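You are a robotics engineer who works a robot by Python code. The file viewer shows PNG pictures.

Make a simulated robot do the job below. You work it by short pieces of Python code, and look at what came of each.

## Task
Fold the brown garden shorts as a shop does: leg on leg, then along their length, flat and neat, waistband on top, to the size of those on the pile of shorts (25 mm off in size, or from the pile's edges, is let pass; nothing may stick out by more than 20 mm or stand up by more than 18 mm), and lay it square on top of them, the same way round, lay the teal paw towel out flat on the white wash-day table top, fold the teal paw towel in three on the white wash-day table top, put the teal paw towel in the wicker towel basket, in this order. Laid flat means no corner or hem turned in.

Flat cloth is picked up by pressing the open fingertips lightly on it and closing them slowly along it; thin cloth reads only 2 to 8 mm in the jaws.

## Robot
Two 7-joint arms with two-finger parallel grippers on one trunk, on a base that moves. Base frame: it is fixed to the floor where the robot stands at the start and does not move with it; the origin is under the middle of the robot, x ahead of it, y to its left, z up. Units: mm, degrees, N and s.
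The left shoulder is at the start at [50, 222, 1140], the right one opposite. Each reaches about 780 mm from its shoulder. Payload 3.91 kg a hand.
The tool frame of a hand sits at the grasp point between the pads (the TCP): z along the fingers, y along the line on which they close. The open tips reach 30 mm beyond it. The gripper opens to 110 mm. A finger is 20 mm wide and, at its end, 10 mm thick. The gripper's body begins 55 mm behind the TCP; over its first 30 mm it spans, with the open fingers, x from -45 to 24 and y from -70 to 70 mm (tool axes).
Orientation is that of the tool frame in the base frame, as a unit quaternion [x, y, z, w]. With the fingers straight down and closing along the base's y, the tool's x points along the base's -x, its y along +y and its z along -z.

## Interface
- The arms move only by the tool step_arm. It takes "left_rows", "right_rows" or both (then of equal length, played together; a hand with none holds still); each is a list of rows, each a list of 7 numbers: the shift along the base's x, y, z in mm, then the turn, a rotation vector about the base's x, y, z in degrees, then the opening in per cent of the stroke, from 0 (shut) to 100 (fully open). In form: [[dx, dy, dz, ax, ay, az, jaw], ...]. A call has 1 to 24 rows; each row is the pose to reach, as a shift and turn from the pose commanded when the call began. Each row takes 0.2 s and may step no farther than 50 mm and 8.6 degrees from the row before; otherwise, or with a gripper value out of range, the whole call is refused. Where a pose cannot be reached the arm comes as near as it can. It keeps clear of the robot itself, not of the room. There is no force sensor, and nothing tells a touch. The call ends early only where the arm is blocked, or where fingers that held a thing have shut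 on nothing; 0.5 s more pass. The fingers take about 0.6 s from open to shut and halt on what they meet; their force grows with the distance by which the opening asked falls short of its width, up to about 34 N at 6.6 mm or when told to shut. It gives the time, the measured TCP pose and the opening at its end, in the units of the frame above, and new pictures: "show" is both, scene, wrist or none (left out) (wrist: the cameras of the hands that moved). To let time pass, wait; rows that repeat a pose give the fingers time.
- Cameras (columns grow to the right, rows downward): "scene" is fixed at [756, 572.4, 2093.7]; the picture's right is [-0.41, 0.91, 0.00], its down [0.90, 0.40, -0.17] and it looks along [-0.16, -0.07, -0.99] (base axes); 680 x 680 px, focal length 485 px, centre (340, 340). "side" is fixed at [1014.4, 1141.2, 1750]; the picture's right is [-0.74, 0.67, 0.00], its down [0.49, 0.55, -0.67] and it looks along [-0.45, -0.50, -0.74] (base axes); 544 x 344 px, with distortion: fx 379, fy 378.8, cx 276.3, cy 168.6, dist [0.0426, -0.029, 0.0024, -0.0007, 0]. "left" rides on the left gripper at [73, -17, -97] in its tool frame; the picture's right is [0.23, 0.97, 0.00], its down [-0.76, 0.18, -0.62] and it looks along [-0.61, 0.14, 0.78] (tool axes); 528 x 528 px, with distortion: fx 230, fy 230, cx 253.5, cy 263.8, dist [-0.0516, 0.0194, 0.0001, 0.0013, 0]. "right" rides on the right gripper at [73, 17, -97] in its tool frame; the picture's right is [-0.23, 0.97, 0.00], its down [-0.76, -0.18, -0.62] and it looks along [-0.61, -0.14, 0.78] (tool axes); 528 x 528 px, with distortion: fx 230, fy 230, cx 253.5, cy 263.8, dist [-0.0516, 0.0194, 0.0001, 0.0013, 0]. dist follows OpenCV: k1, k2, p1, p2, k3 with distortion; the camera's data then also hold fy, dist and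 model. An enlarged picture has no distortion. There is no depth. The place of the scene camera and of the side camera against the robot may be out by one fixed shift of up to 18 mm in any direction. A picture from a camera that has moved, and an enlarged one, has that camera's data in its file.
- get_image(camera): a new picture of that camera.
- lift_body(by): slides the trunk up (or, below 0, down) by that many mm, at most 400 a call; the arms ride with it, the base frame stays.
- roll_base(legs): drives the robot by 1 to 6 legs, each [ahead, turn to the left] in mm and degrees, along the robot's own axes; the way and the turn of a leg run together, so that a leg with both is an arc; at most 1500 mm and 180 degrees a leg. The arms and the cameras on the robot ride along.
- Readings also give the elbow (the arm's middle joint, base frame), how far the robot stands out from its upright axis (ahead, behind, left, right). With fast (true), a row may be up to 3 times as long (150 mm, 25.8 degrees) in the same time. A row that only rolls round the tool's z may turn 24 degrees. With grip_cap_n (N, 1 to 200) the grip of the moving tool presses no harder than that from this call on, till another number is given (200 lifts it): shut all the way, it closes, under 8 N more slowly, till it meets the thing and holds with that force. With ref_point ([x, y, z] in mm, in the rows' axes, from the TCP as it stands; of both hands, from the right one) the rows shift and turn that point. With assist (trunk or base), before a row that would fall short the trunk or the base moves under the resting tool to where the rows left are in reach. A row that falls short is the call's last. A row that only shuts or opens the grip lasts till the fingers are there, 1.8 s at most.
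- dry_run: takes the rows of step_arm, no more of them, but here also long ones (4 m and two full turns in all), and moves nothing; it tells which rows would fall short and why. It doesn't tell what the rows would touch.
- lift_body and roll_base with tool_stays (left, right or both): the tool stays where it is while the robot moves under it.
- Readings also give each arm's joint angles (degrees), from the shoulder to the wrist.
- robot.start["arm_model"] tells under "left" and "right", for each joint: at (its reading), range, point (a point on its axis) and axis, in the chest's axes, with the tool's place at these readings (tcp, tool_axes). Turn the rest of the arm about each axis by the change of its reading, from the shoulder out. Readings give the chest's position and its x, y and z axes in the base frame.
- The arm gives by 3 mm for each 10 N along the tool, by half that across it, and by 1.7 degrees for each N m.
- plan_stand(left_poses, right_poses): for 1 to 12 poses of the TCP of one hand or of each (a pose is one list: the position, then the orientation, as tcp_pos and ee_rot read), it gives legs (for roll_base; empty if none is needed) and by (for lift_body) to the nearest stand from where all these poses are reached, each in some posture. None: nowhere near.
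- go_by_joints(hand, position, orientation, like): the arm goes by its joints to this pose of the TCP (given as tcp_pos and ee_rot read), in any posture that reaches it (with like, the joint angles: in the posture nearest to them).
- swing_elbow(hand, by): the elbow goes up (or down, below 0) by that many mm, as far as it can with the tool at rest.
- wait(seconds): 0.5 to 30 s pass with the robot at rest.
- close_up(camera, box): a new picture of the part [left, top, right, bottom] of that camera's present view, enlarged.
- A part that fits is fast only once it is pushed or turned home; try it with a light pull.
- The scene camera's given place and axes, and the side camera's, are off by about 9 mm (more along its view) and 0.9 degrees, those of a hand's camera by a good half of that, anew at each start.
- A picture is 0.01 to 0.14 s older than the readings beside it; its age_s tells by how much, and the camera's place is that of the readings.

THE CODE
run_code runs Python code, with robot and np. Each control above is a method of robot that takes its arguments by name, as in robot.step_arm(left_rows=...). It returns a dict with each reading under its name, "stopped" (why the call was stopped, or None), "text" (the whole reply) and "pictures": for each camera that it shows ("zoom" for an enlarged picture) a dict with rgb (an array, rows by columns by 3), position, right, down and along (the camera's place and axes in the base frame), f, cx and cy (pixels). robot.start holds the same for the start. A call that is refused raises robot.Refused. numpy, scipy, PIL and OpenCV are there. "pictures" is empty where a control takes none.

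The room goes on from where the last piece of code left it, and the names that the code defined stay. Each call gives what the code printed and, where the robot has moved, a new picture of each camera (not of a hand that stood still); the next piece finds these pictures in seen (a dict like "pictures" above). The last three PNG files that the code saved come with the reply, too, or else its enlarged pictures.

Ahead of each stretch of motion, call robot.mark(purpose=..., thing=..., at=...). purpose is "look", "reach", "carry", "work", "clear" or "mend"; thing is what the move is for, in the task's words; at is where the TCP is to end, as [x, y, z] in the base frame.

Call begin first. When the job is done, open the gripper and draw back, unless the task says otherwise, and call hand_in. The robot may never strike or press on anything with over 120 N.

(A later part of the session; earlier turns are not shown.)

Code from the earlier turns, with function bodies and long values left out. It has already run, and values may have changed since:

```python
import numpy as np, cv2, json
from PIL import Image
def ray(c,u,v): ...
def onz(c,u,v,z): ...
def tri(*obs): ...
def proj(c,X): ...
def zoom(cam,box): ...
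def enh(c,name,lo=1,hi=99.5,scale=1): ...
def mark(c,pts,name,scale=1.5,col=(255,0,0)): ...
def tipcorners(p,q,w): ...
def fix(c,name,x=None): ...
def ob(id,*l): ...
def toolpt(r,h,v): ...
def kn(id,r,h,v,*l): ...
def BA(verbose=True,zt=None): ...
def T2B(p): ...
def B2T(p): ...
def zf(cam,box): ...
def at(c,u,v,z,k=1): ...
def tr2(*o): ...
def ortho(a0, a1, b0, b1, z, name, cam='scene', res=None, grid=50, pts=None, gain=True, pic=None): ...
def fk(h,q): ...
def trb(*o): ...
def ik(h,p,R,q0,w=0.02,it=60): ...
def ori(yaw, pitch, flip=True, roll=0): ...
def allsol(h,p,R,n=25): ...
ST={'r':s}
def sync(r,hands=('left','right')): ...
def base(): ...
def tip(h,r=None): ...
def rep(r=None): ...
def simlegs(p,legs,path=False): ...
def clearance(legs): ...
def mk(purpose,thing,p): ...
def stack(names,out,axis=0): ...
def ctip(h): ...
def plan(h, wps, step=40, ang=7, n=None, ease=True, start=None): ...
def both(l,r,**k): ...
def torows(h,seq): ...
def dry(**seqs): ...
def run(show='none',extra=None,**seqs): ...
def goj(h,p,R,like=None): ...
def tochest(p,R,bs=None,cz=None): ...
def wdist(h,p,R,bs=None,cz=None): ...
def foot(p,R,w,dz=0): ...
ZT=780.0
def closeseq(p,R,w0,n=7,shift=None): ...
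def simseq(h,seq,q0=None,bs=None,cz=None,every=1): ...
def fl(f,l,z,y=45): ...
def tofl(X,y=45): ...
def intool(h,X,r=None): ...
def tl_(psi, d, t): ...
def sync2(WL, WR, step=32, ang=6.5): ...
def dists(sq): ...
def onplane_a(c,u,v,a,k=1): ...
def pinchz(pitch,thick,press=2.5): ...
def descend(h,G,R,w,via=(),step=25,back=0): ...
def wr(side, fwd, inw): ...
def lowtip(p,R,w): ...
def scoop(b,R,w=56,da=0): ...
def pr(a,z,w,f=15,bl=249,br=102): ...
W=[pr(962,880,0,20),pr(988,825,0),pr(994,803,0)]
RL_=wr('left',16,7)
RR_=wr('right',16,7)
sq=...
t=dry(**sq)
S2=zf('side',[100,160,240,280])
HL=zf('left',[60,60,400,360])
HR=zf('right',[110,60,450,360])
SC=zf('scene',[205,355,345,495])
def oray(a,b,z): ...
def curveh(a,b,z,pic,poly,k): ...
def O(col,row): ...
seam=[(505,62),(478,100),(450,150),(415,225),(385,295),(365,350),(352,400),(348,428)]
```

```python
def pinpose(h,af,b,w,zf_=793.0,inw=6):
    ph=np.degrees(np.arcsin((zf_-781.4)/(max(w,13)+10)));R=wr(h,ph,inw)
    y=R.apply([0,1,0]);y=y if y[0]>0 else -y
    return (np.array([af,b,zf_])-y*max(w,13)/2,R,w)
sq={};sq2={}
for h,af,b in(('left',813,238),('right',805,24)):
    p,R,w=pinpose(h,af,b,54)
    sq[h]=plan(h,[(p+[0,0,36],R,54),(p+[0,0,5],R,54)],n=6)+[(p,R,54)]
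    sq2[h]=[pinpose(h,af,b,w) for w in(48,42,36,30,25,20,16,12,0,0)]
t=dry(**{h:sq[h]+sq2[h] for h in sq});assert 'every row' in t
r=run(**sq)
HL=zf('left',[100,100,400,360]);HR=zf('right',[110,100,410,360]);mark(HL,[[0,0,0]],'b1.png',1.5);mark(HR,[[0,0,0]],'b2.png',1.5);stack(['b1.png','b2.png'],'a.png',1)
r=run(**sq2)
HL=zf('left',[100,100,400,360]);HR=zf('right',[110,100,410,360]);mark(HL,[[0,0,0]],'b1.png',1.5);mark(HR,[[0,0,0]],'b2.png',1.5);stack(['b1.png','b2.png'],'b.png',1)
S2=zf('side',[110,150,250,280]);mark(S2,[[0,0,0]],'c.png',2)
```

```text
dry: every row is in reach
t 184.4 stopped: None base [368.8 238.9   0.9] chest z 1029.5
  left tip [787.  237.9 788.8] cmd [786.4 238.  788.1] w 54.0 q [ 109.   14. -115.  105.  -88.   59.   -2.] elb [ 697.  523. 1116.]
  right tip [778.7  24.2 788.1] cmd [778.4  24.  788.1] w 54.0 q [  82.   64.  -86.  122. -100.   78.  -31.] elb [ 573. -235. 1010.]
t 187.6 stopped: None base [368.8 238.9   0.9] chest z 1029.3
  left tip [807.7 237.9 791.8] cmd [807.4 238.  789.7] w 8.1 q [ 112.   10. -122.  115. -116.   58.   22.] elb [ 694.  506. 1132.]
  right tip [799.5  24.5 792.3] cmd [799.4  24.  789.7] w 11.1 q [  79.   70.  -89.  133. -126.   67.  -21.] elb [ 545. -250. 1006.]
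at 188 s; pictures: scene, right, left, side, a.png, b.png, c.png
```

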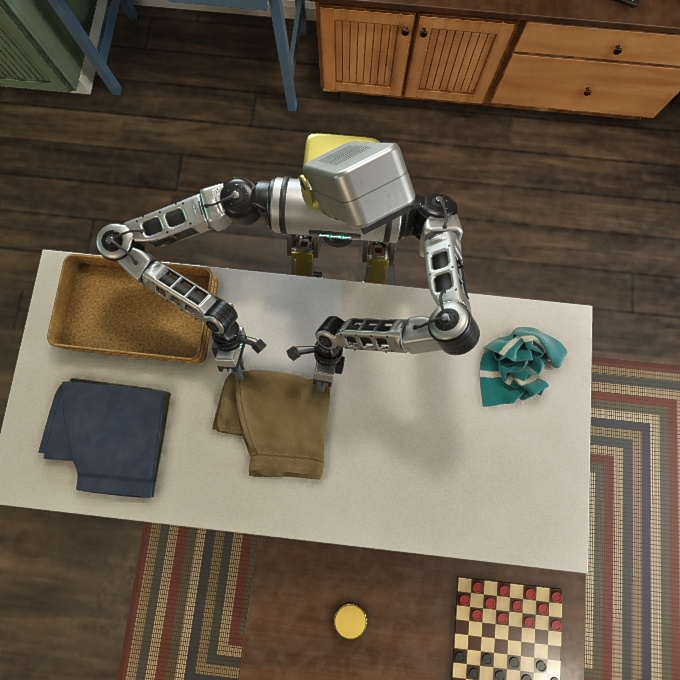

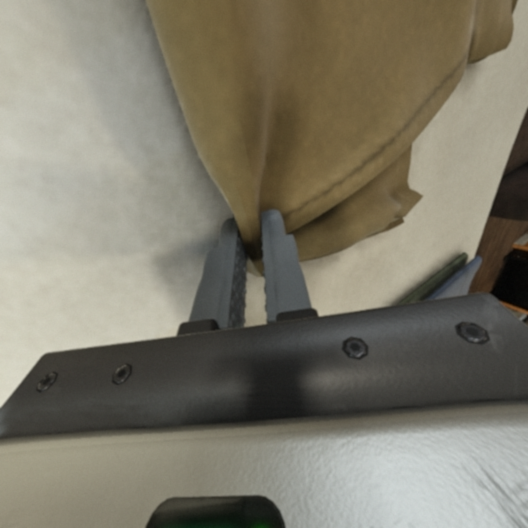

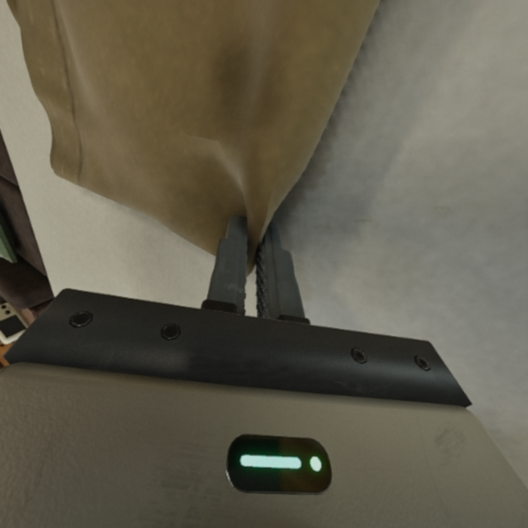

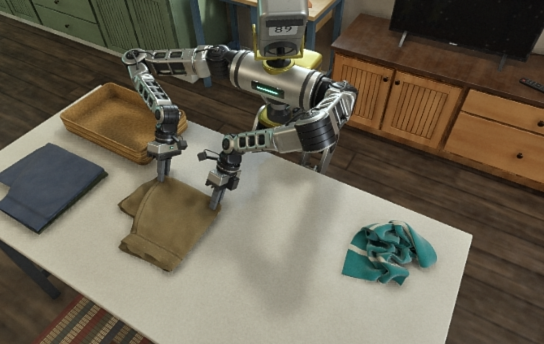

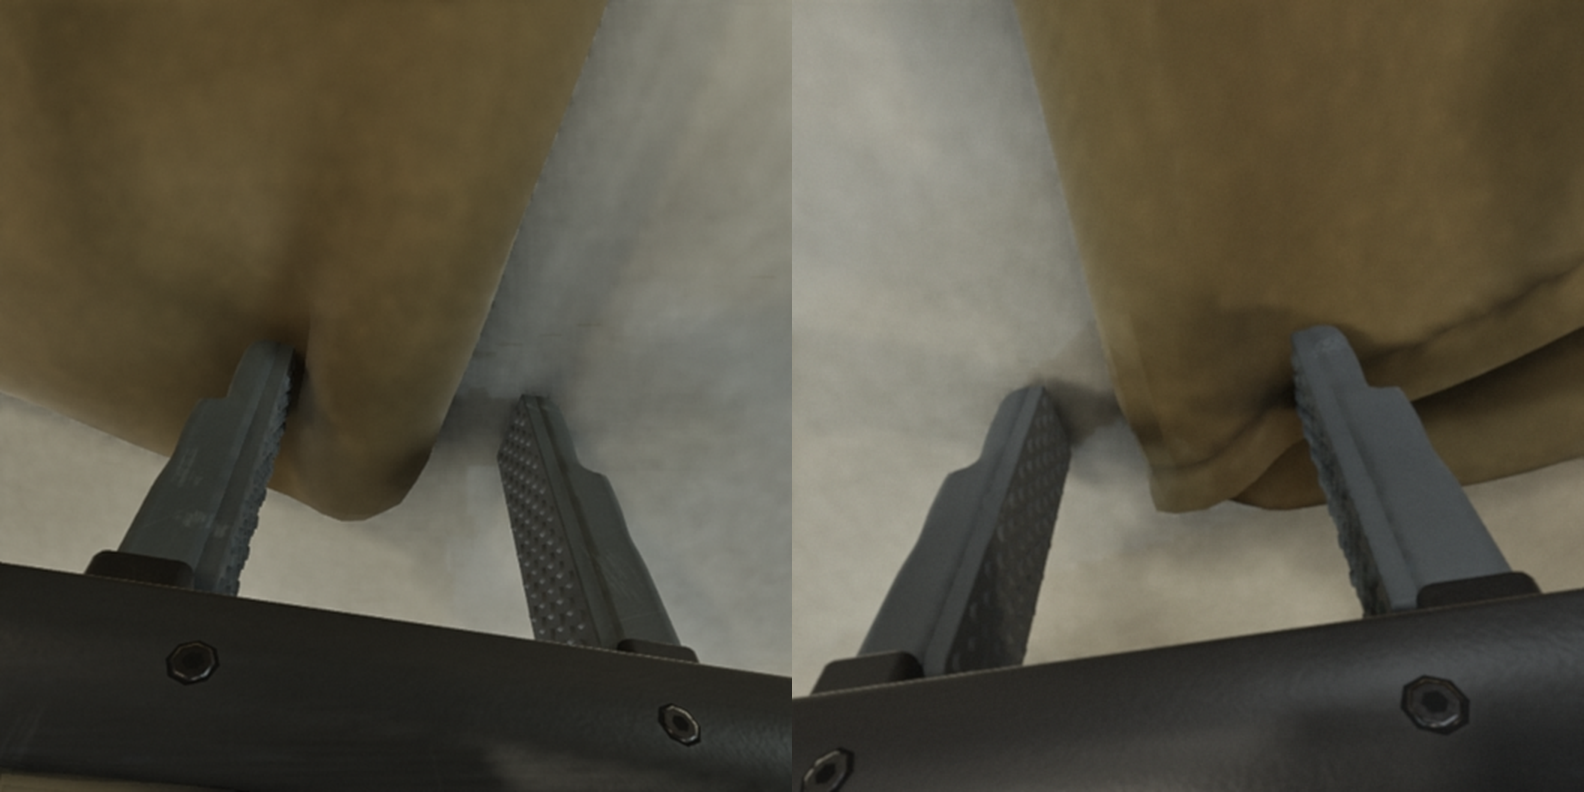

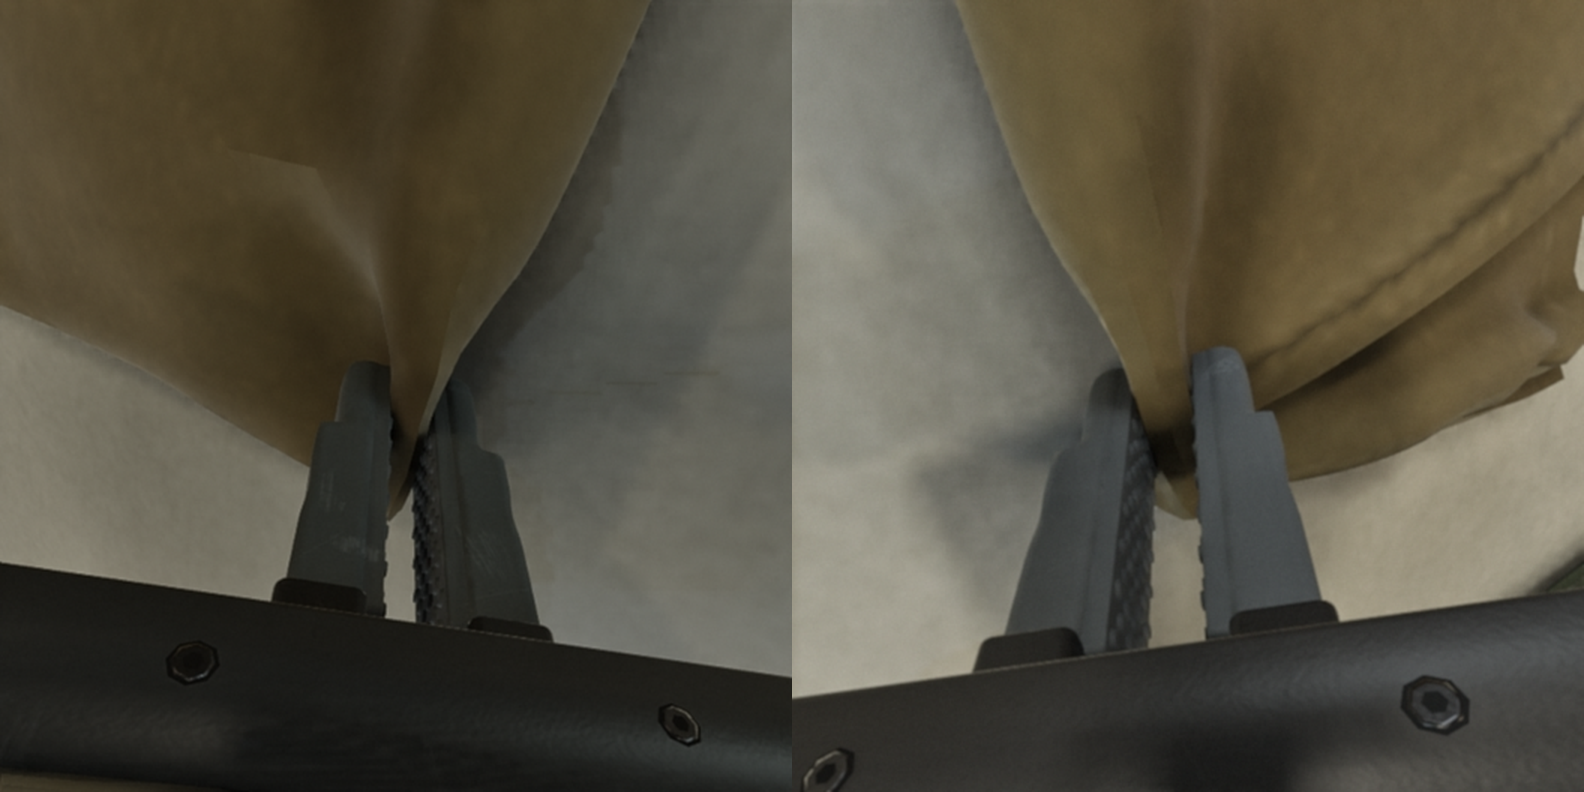

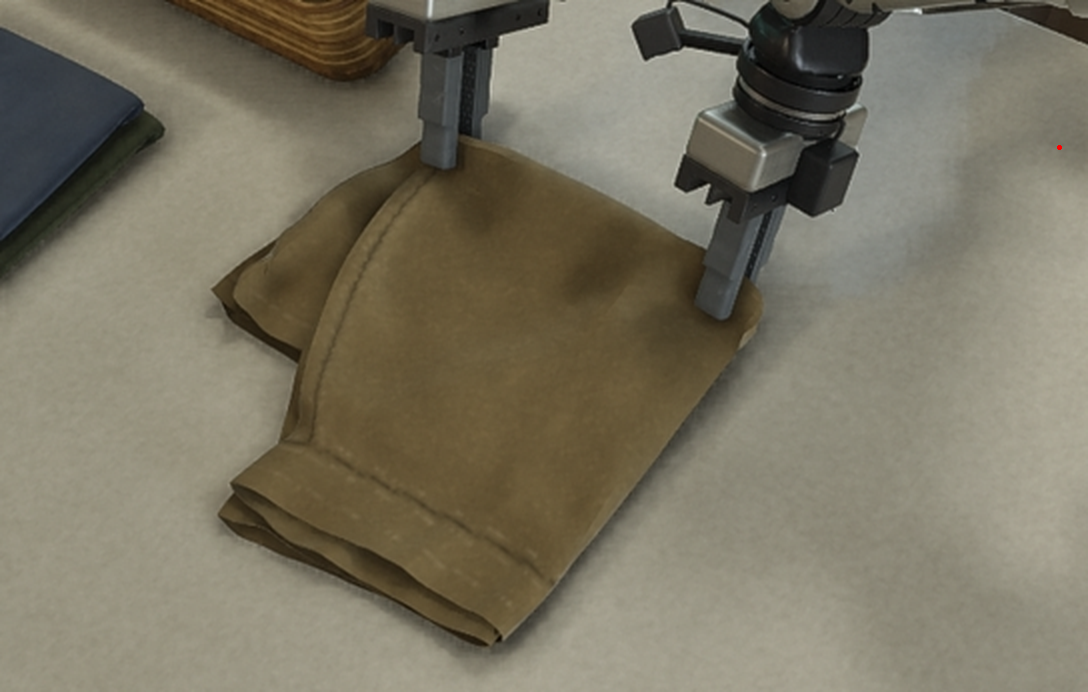

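```python
def pr(a,z,f,db=0,w=0): return ([a+3,239.5+db,z],wr('left',f,6),w),([a-3,23+db,z],wr('right',f,6),w)
W=[pr(812,840,28),pr(850,950,30),pr(885,1055,36)]
sq=sync2([w[0] for w in W],[w[1] for w in W],step=24)
t=dry(**sq);assert 'every row' in t
mk('carry','brown garden shorts',[870,-292,840])
r=run(**sq)
r=robot.lift_body(by=90);sync(r);rep()
S2=zf('side',[90,70,260,230]);mark(S2,[[0,0,0]],'c.png',2)
HL=zf('left',[60,0,460,360]);HR=zf('right',[60,0,460,360]);mark(HL,[[0,0,0]],'b1.png',1.5);mark(HR,[[0,0,0]],'b2.png',1.5);stack(['b1.png','b2.png'],'b.png',1)
SC=zf('scene',[170,330,360,460]);mark(SC,[[0,0,0]],'a.png',1.5)
```

```text
dry: every row is in reach
t 191.0 stopped: None base [368.8 238.9   0.9] chest z 1029.8
  left tip [ 888.4  238.8 1055.1] cmd [ 888.   239.5 1055. ] w 7.6 q [ 131.   15. -103.   88.  -83.   72.  -18.] elb [ 641.  525. 1217.]
  right tip [ 882.1   23.2 1055.5] cmd [ 882.   23. 1055.] w 10.0 q [108.  54. -73. 105. -96.  91. -40.] elb [ 604. -206. 1095.]
t 192.8 stopped: None base [368.8 238.9   0.9] chest z 1118.7
  left tip [ 888.5  239.2 1143.7] cmd [ 888.5  239.2 1143.7] w 7.6 q [ 132.   14. -104.   89.  -82.   71.  -18.] elb [ 639.  525. 1309.]
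  right tip [ 882.9   23.  1143.7] cmd [ 882.9   23.  1143.7] w 10.0 q [108.  54. -73. 105. -96.  91. -40.] elb [ 604. -206. 1184.]
at 195 s; pictures: scene, right, left, side, c.png, b.png, a.png
```

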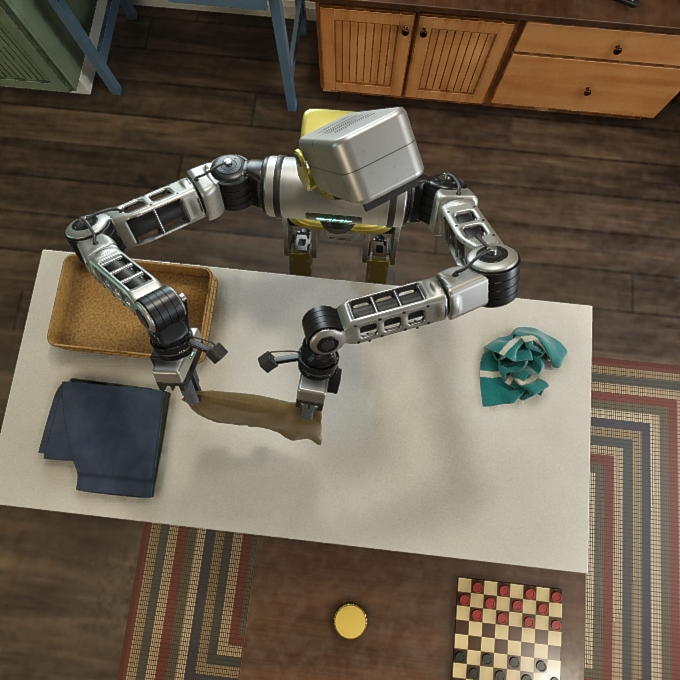

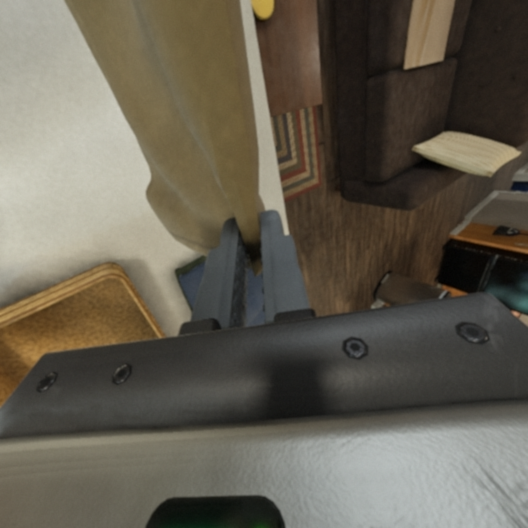

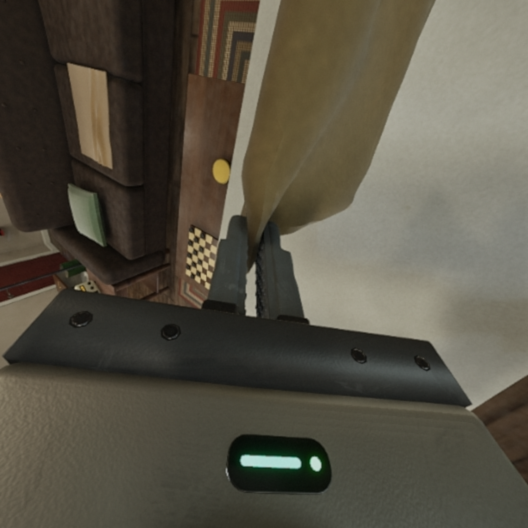

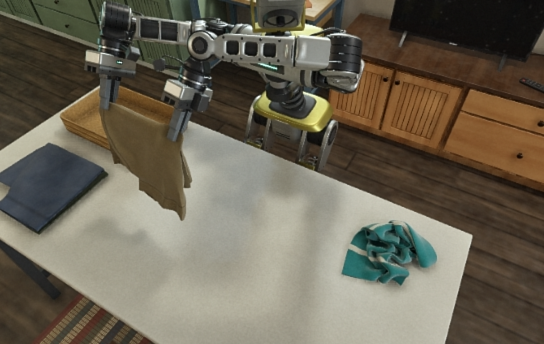

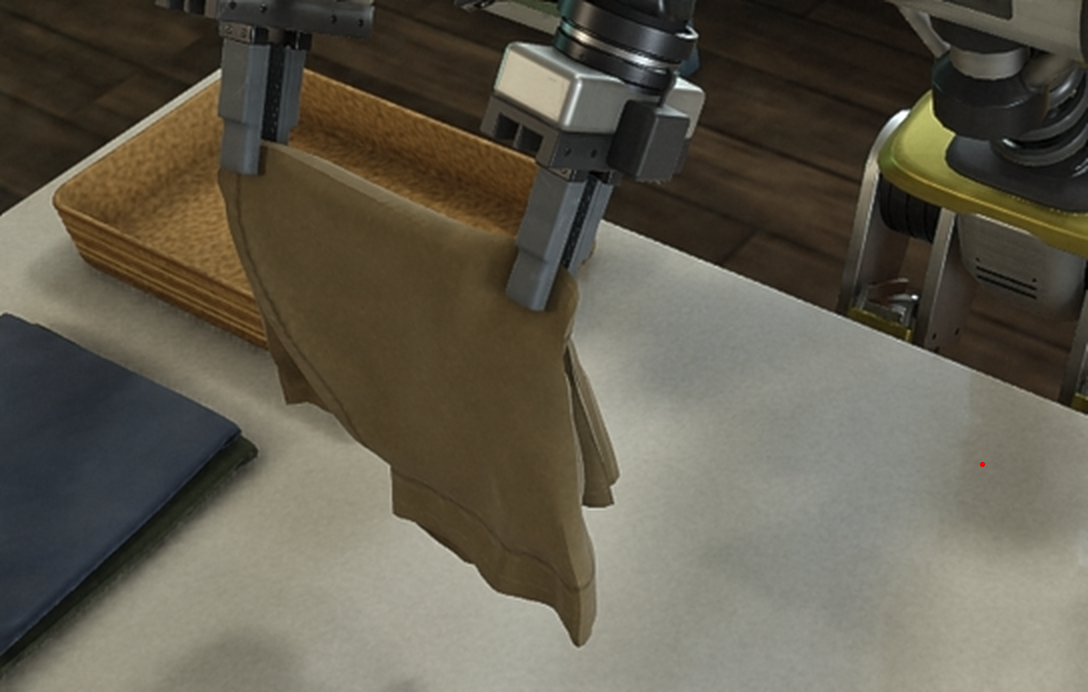

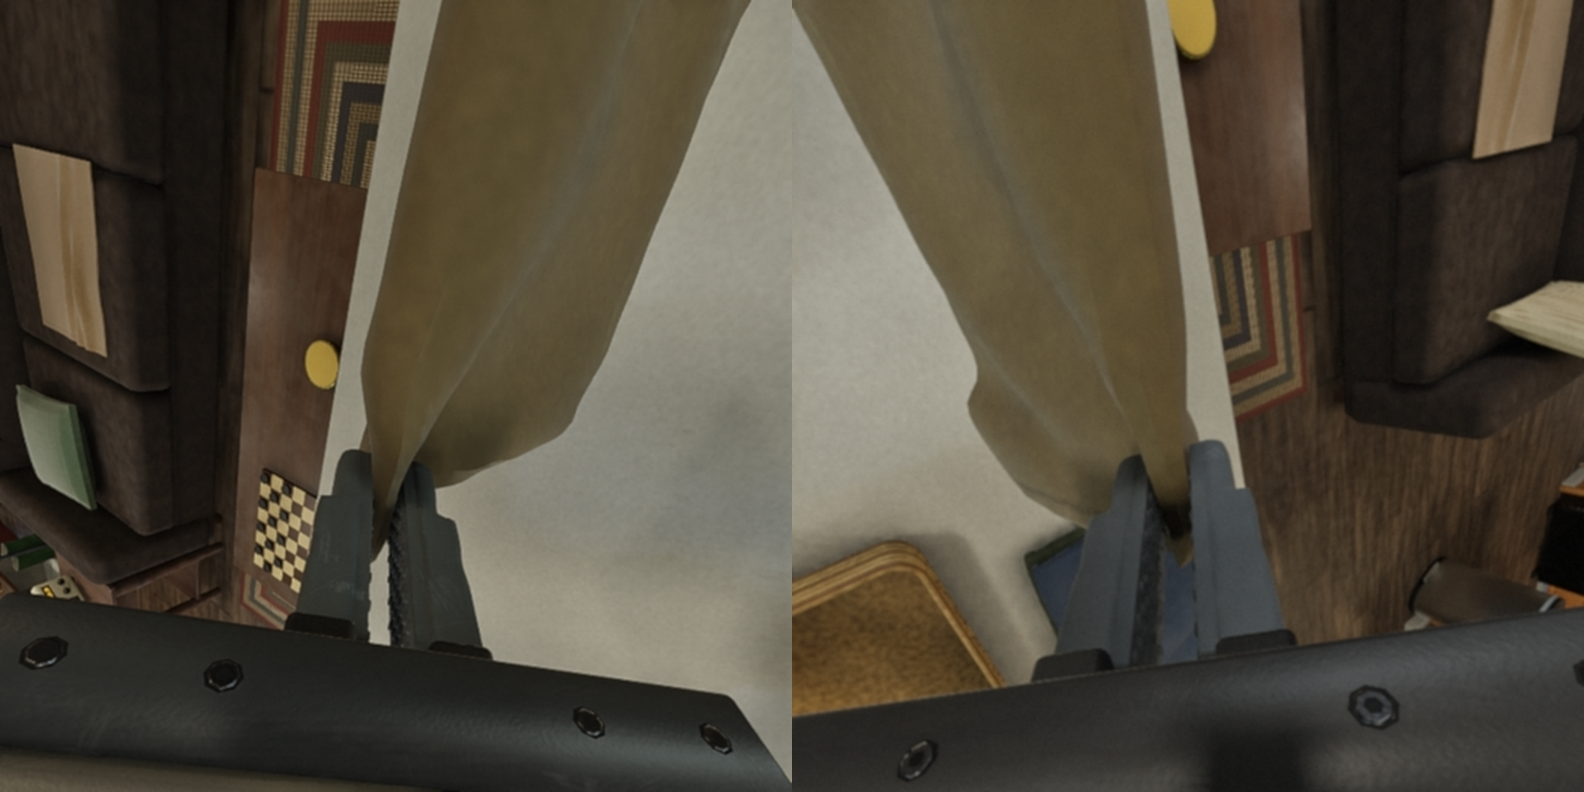

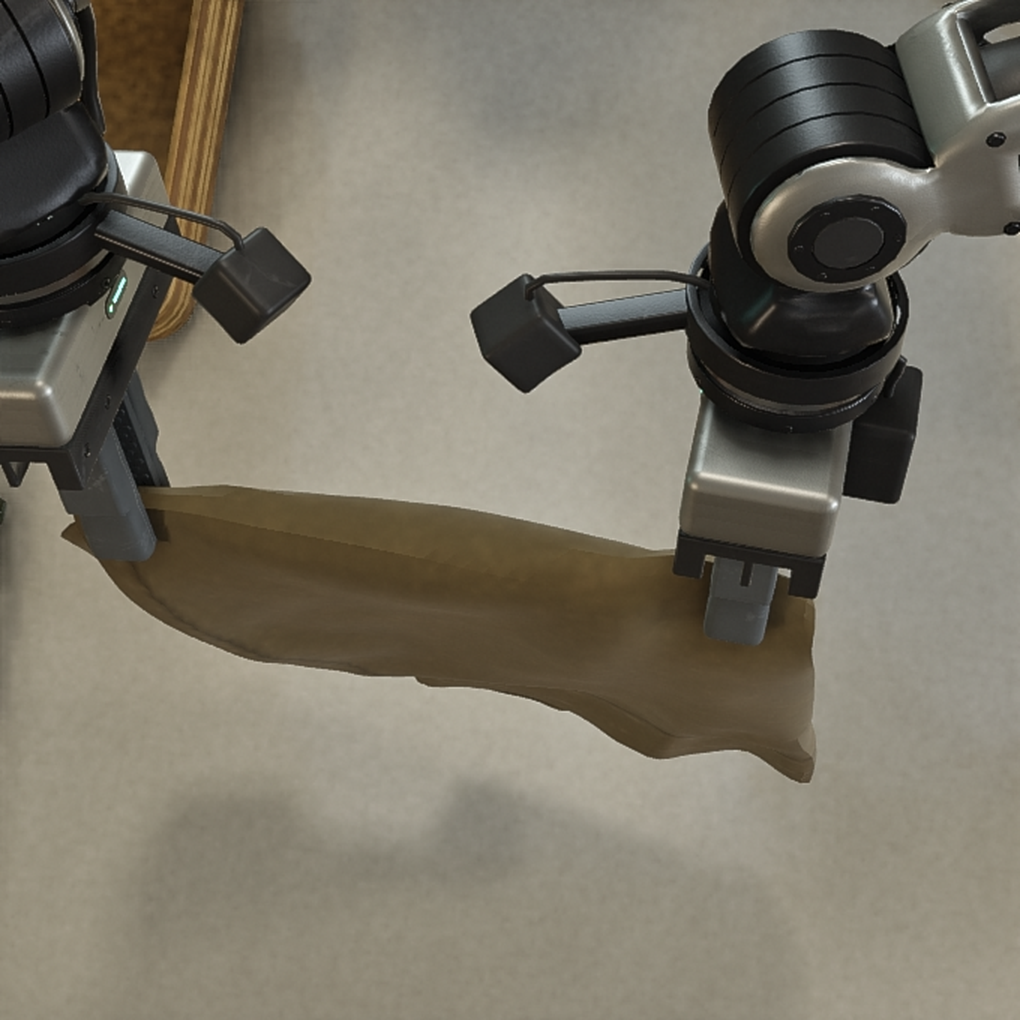

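```python
print(base()); print(tip('left'), tip('right'))
```

```text
[368.80682398 238.91332441   0.91085179]
[ 888.51961502  239.21079657 1143.66217726] [ 882.85465088   23.04156545 1143.67845417]
at 195 s; pictures: none, as the robot has not moved
```

```python
rep()
s=robot.get_image(camera='side')['pictures']['side']; Image.fromarray(s['rgb']).resize((1088,688),Image.LANCZOS).save('s.png')
s=robot.get_image(camera='scene')['pictures']['scene']; Image.fromarray(s['rgb']).resize((1020,1020),Image.LANCZOS).save('c.png')
_=ortho(780,1200,-520,-80,803,'pile.png',res=0.45)
```

```text
t 192.8 stopped: None base [368.8 238.9   0.9] chest z 1118.7
  left tip [ 888.5  239.2 1143.7] cmd [ 888.5  239.2 1143.7] w 7.6 q [ 132.   14. -104.   89.  -82.   71.  -18.] elb [ 639.  525. 1309.]
  right tip [ 882.9   23.  1143.7] cmd [ 882.9   23.  1143.7] w 10.0 q [108.  54. -73. 105. -96.  91. -40.] elb [ 604. -206. 1184.]
pile.png a=1200-0.450*row, b=-80-0.450*col
at 195 s; pictures: s.png, c.png, pile.png
```

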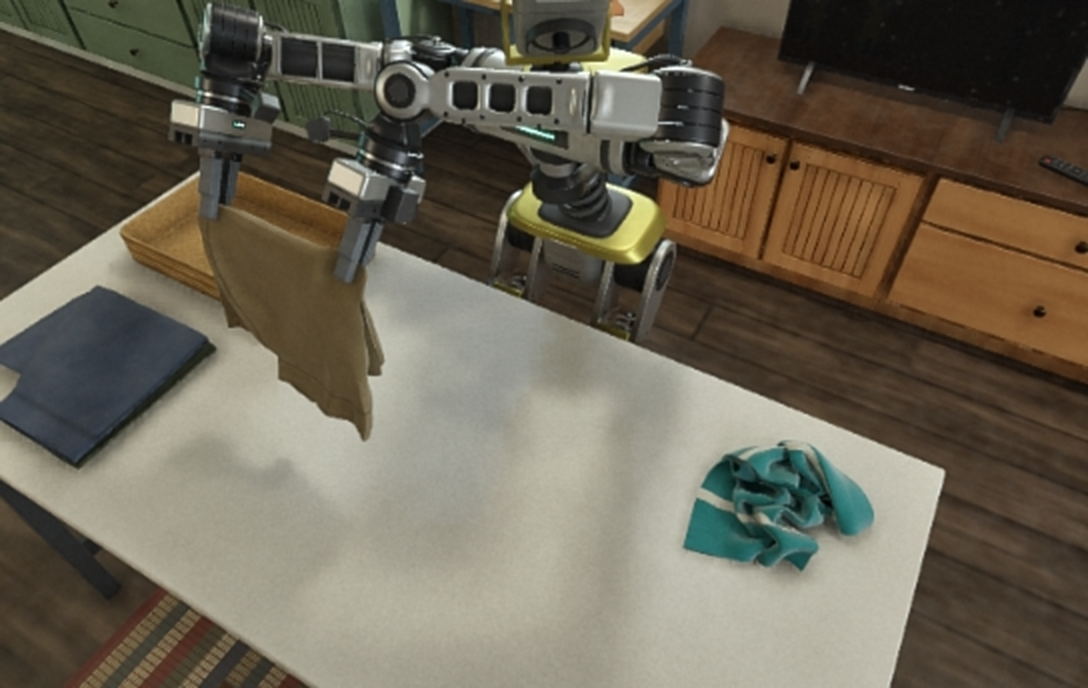

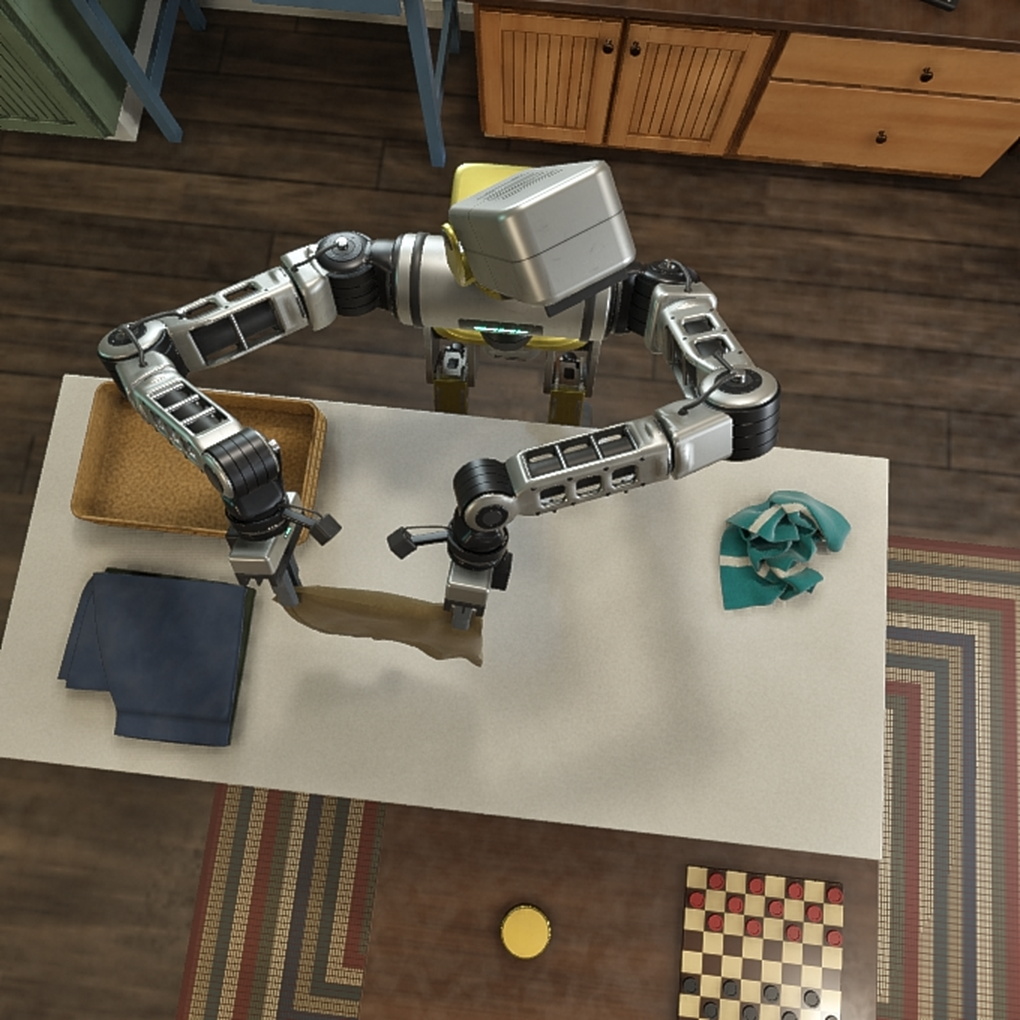

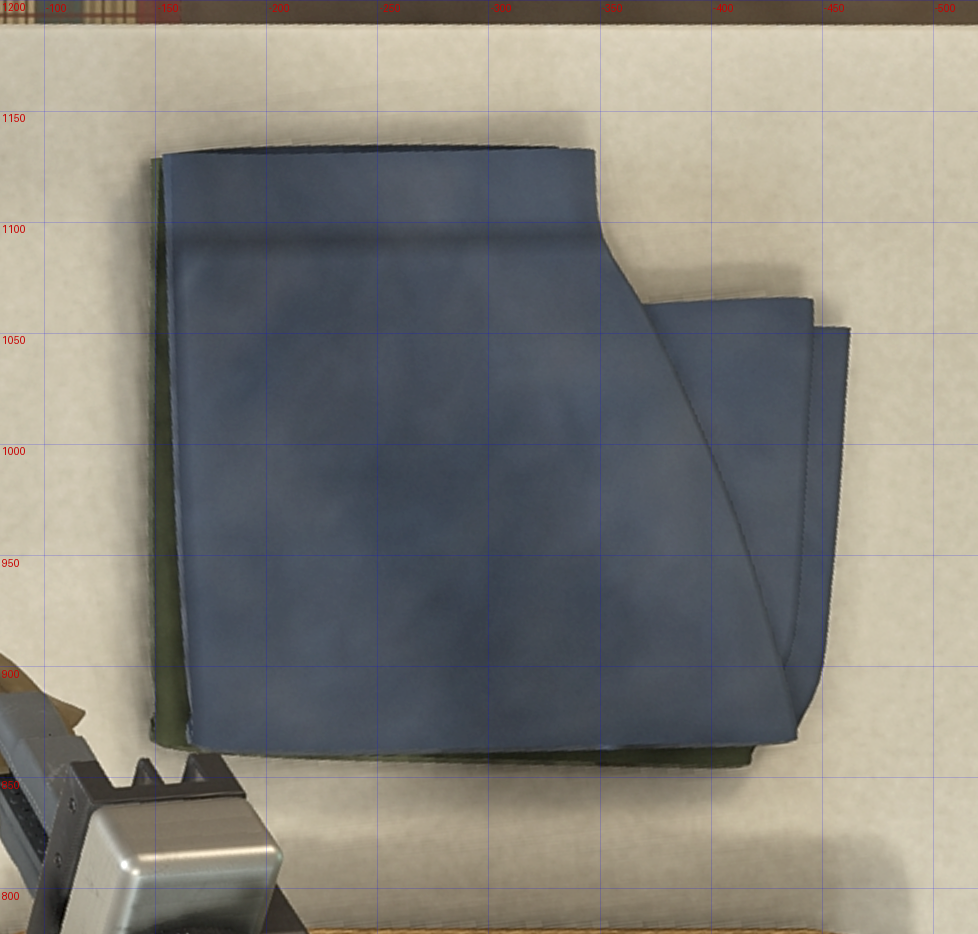

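```python
sc=fix(robot.get_image(camera='scene')['pictures']['scene'],'scene')
for n,u,v in [('blue1',440,163),('blue2',176,140),('cab',485,137),('cab2',980,176),('green',135,139)]:
    print(n,at(sc,u,v,0,1.5))
print({k:v for k,v in ST['r'].items() if 'stand' in k or 'out' in k})
from scipy.optimize import least_squares
def solve(goal,x0,mkl,wt):
    f=lambda x: np.r_[simlegs(base(),mkl(x))-goal,(np.array(x)-x0)*wt]
    x=least_squares(f,x0).x;return [[round(float(a),1),round(float(b),1)] for a,b in mkl(x)]
mkl=lambda x:[[x[0],-30],[x[1],-61],[x[2],0],[x[3],x[4]]]
legs=solve([378,-292,0],[-150,90,380,190,90],mkl,0.01);print(legs,simlegs(base(),legs),clearance(legs))
P=simlegs(base(),legs,True);print(P[::10].round())
# other: reverse S-curve
for mkl,x0 in [(lambda x:[[x[0],x[3]],[x[1],0],[x[2],x[4]]],[-150,-400,100,75,-75]),(lambda x:[[x[0],x[3]],[x[1],x[4]],[x[2],x[5]]],[-200,-300,200,70,10,-80])]:
    l=solve([378,-292,0],x0,mkl,0.01);print(l,simlegs(base(),l),clearance(l))
```

```text
blue1 [-541.8  -83.8    0. ]
blue2 [-535.9 -930.9    0. ]
cab [-647.3   47.2    0. ]
cab2 [-670.8 1603.6    0. ]
green [ -526.  -1062.1     0. ]
{'stands out': [530.0, 290.0, 340.0, 520.0]}
[[-156.3, -30.0], [86.4, -61.0], [379.4, 0.0], [185.5, 90.1]] [ 378.0321138  -292.06582374    0.01085179] 36.127669800214846
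[[ 366.  239.    0.]
 [ 334.  240.   -6.]
 [ 304.  245.  -12.]
 [ 273.  253.  -18.]
 [ 244.  264.  -24.]
 [ 220.  276.  -30.]
 [ 234.  265.  -43.]
 [ 246.  252.  -55.]
 [ 254.  237.  -67.]
 [ 259.  221.  -79.]
 [ 261.  198.  -90.]
 [ 261.  122.  -90.]
 [ 260.   46.  -90.]
 [ 260.  -30.  -90.]
 [ 260. -106.  -90.]
 [ 260. -178.  -88.]
 [ 267. -214.  -70.]
 [ 285. -246.  -52.]
 [ 312. -272.  -34.]
 [ 345. -287.  -16.]]
[[-182.5, 98.3], [-458.9, 0.0], [67.9, -99.3]] [ 377.68226256 -292.01083641   -0.08914821] -29.765631332730095
[[-279.2, 110.7], [-423.2, -31.4], [139.2, -80.2]] [ 377.76707515 -291.97376426    0.01085179] 22.271905722976214
at 195 s; pictures: none, as the robot has not moved
```

```python
print({k:v for k,v in robot.start.items() if k in('stands out','text')})
for bb in(-200,-230,-260,-292):
    bs=np.array([380,bb,0.])
    print(bb,[ (wdist('left',[a,-185,z],wr('left',f,6),bs,cz),wdist('right',[a,-400,z],wr('right',f,6),bs,cz)) for a,z,f,cz in[(1125,1050,55,1119),(1125,1050,65,1119),(1050,930,50,1119),(890,820,45,1119)]])
z=zf('side',[220,60,380,200]);enh(z,'z.png',scale=1)
```

```text
{'text': 'clock: 0.0\nleft_tcp_pos: [273.1, 410.0, 1091.0]\nleft_ee_rot: [0.0, 1.0, -0.001, 0.0]\nleft_grip_width: 109.9\nleft_joint angles: [35.7, 112.8, -18.2, 120.8, 115.9, -96.5, 21.8]\nleft_elbow: [2.0, 499.0, 1240.0]\nright_tcp_pos: [402.5, 30.4, 1053.4]\nright_ee_rot: [0.0, 1.0, 0.0, 0.0]\nright_grip_width: 109.9\nright_joint angles: [100.8, 8.8, -83.4, 89.0, -79.3, 98.3, -98.4]\nright_elbow: [341.0, -248.0, 1198.0]\ntrunk travel left (down, up): [-382.0, 101.0]\nrobot x, y, heading: [0.2, -1.3, -0.1]\nstands out: [450.0, 290.0, 570.0, 300.0]\nchest position: [0.0, 0.0, 1139.7]\nchest axes: [[1.0, 0.0, 0.0], [0.0, 1.0, 0.0], [0.0, 0.0, 1.0]]', 'stands out': [450.0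, 290.0, 570.0, 300.0]}
-200 [(551, 519), (530, 497), (491, 455), (385, 338)]
-230 [(541, 520), (521, 498), (480, 456), (371, 339)]
-260 [(533, 522), (512, 501), (472, 459), (360, 343)]
-292 [(527, 527), (506, 506), (464, 464), (350, 350)]
at 195 s; pictures: z.png
```

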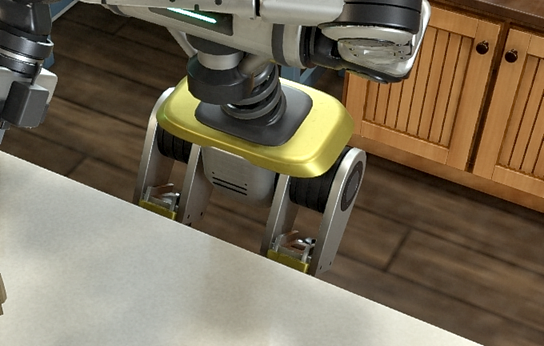

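```python
mkl=lambda x:[[x[0],-30],[x[1],-61],[x[2],0],[x[3],x[4]]]
legs=solve([376,-215,0],[-150,90,300,190,90],mkl,0.01);print(legs,simlegs(base(),legs),clearance(legs))
mk('carry','brown garden shorts',[895,-215,1170])
r=robot.roll_base(legs=legs);print(r['text']);sync(r);rep()
```

```text
[[-158.8, -30.0], [87.2, -61.0], [302.4, 0.0], [185.3, 90.1]] [ 376.01361491 -214.994699      0.01085179] 38.056147757833
clock: 205.4
left_tcp_pos: [896.0, 37.5, 1169.2]
left_ee_rot: [0.747, -0.587, 0.227, -0.216]
left_grip_width: 7.3
left_joint angles: [131.6, 14.4, -103.9, 88.4, -82.1, 71.7, -18.1]
left_elbow: [597.0, 247.0, 1310.0]
right_tcp_pos: [949.5, -178.5, 1168.7]
right_ee_rot: [0.564, 0.765, 0.275, 0.148]
right_grip_width: 9.7
right_joint angles: [108.4, 53.8, -73.1, 104.7, -95.8, 90.9, -40.2]
right_elbow: [758.0, -464.0, 1184.0]
trunk travel left (down, up): [-361.0, 122.0]
robot x, y, heading: [408.4, -92.2, 16.1]
stands out: [530.0, 290.0, 340.0, 520.0]
chest position: [412.8, -94.5, 1118.7]
chest axes: [[0.9608, 0.2771, -0.0002], [-0.2771, 0.9608, 0.0002], [0.0002, -0.0001, 1.0]]
t 205.4 stopped: None base [ 359.2 -215.1   -2.1] chest z 1118.7
  left tip [ 880.3 -248.  1145.1] cmd [ 880.3 -248.  1145.1] w 7.3 q [ 132.   14. -104.   88.  -82.   72.  -18.] elb [ 644.   48. 1310.]
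  right tip [ 864.  -463.8 1144.5] cmd [ 864.  -463.8 1144.5] w 9.7 q [108.  54. -73. 105. -96.  91. -40.] elb [ 575. -677. 1184.]
at 205 s; pictures: scene, right, left, side
```

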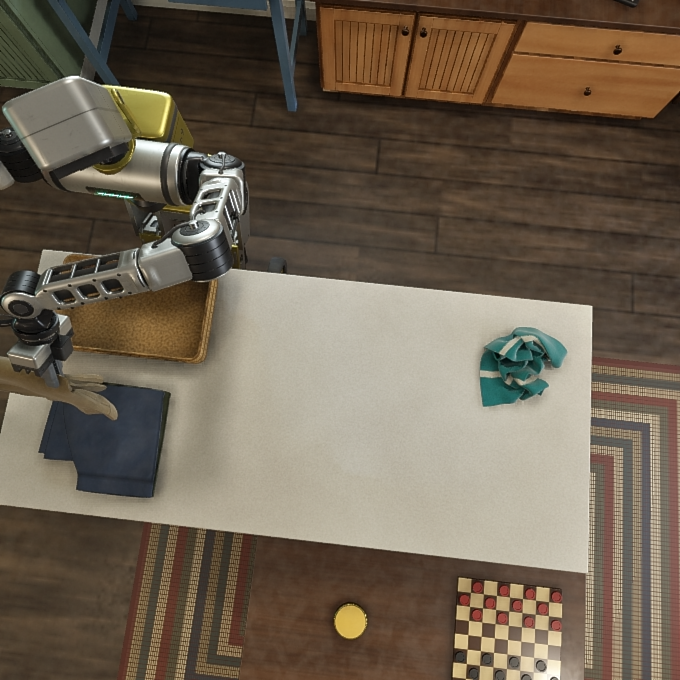

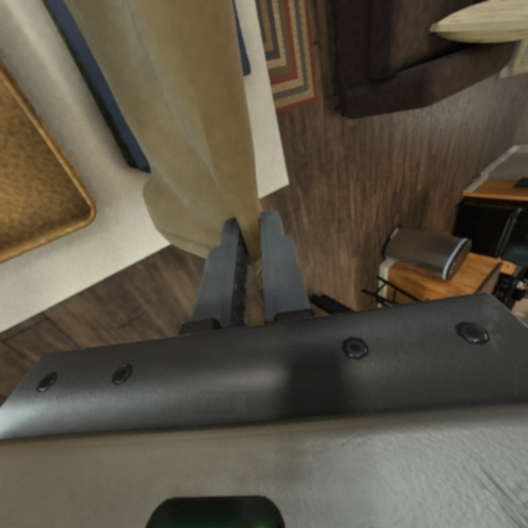

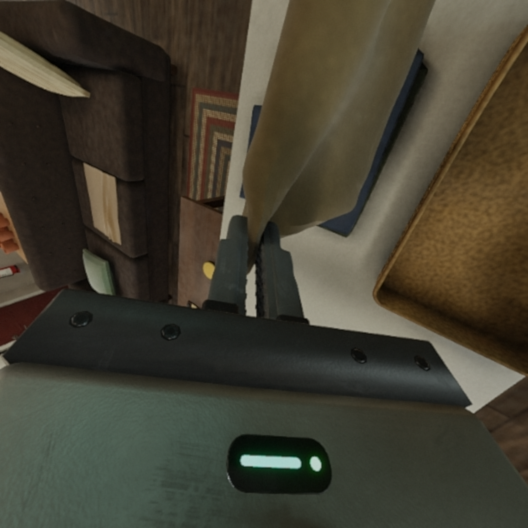

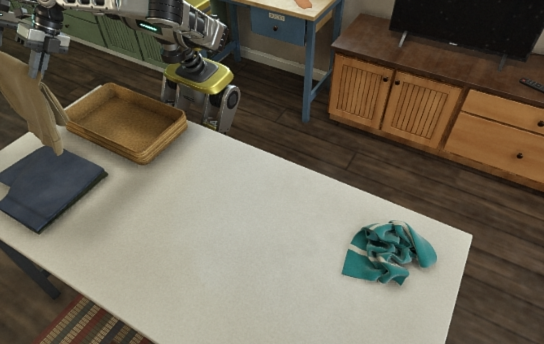

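```python
def LP(aL,aR,z,f,w=0,bl=-186,br=-402): return ([aL,bl,z],wr('left',f,6),w),([aR,br,z],wr('right',f,6),w)
W=[LP(1000,994,1125,48),LP(1112,1106,1078,62),LP(1112,1106,1052,62),LP(1075,1068,1000,56),LP(1000,991,925,46),LP(940,930,860,36),LP(905,894,832,30)]
sq=sync2([w[0] for w in W],[w[1] for w in W],step=28)
dry(**sq)
for h in sq: print(simseq(h,sq[h],every=3)); print([wdist(h,p,R) for p,R,w in sq[h]])
sc=zf('scene',[0,240,240,400]);enh(sc,'z.png',scale=1.5)
_=ortho(740,840,-520,-40,852,'rim.png',res=0.45)
```

```text
dry: every row is in reach
[[ 131.   15. -105.   87.  -83.   71.  -19.    0.  275.  278.  188.]
 [ 128.   19. -109.   85.  -92.   64.  -22.    0.  282.  300.  171.]
 [ 122.   16. -113.   75. -100.   55.  -23.    0.  302.  286.  147.]
 [ 112.    9. -117.   57. -110.   42.  -24.    0.  329.  250.  102.]
 [ 107.   10. -119.   63. -120.   40.  -12.    0.  336.  257.   78.]
 [ 107.   14. -121.   77. -122.   45.   -5.    0.  333.  279.   76.]
 [ 105.   17. -122.   87. -122.   48.    0.    0.  332.  292.   67.]
 [ 102.   18. -123.   92. -119.   50.    2.    0.  334.  297.   51.]
 [ 101.   18. -123.   95. -116.   50.    3.    0.  335.  299.   44.]]
[452, 452, 454, 459, 466, 476, 488, 506, 524, 534, 532, 530, 521, 507, 496, 484, 473, 462, 453, 447, 440, 434, 428, 425]
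[[ 108.   52.  -74.  103.  -97.   89.  -41.    0.  236. -446.   66.]
 [ 105.   43.  -77.   94. -107.   80.  -42.    0.  273. -409.   63.]
 [ 100.   36.  -79.   82. -115.   67.  -46.    0.  298. -381.   49.]
 [  94.   28.  -81.   64. -123.   49.  -49.    0.  322. -343.   24.]
 [  88.   30.  -83.   70. -130.   46.  -43.    0.  317. -355.   -6.]
 [  84.   37.  -85.   84. -131.   52.  -36.    0.  298. -386.  -22.]
 [  81.   42.  -87.   94. -130.   56.  -32.    0.  281. -407.  -36.]
 [  77.   45.  -89.  100. -128.   59.  -29.    0.  269. -419.  -49.]
 [  76.   46.  -90.  103. -125.   61.  -29.    0.  263. -424.  -53.]]
[397, 406, 417, 429, 442, 455, 469, 488, 507, 517, 515, 513, 503, 488, 476, 463, 450, 438, 428, 421, 414, 406, 399, 396]
rim.png a=840-0.450*row, b=-40-0.450*col
at 209 s; pictures: scene, side, z.png, rim.png
```

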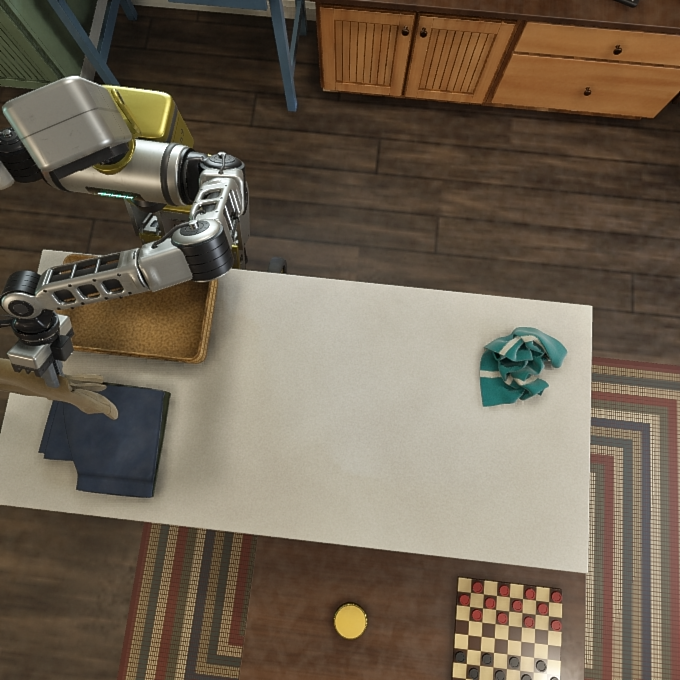

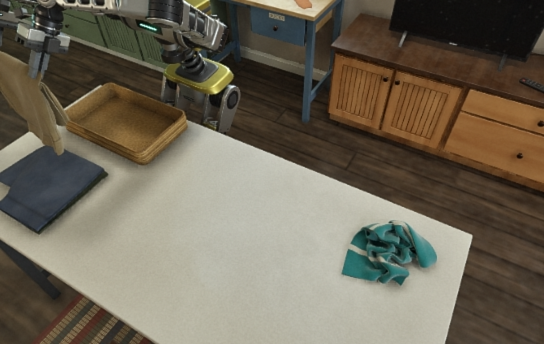

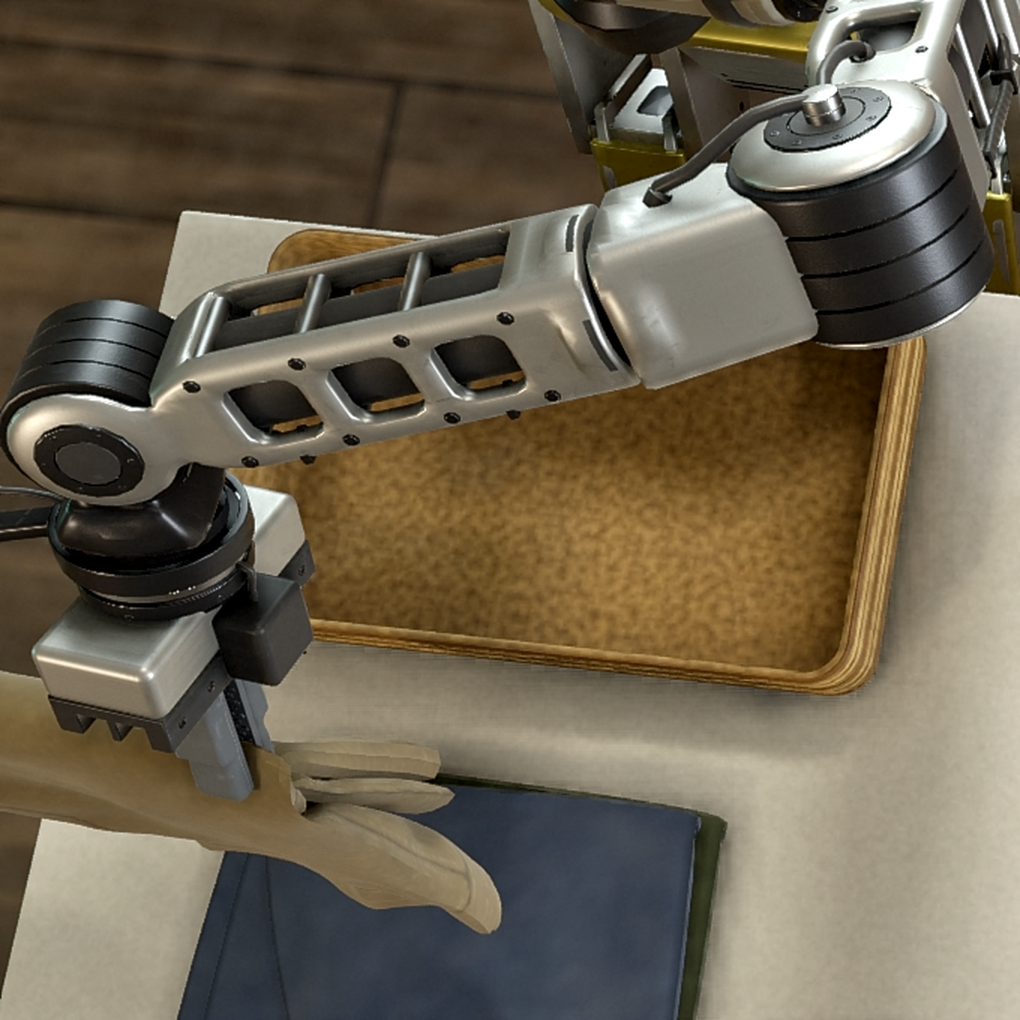

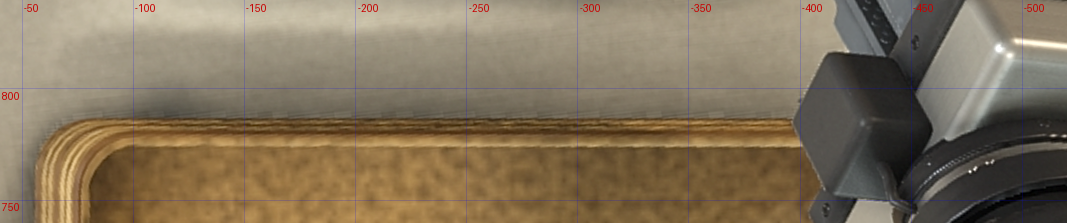

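```python
W=[LP(1000,994,1125,48),LP(1108,1102,1078,60)]
sq=sync2([w[0] for w in W],[w[1] for w in W],step=26)
mk('carry','brown garden shorts onto the pile',[890,-186,858])
run(**sq)
z1=zf('scene',[0,400,200,560]);mark(z1,T2B([tip('left'),tip('right')]),'z1.png',1.4)
z2=zf('side',[0,60,160,260]);mark(z2,T2B([tip('left'),tip('right')]),'z2.png',2)
```

```text
t 212.2 stopped: None base [ 359.3 -215.1   -2.1] chest z 1118.7
  left tip [1108.1 -186.2 1077.5] cmd [1108. -186. 1078.] w 7.3 q [ 111.   10. -117.   59. -113.   42.  -22.] elb [ 702.   25. 1216.]
  right tip [1101.9 -401.9 1077.3] cmd [1102. -402. 1078.] w 9.7 q [  92.   28.  -80.   66. -126.   50.  -48.] elb [ 671. -574. 1133.]
at 213 s; pictures: scene, right, left, side, z1.png, z2.png
```

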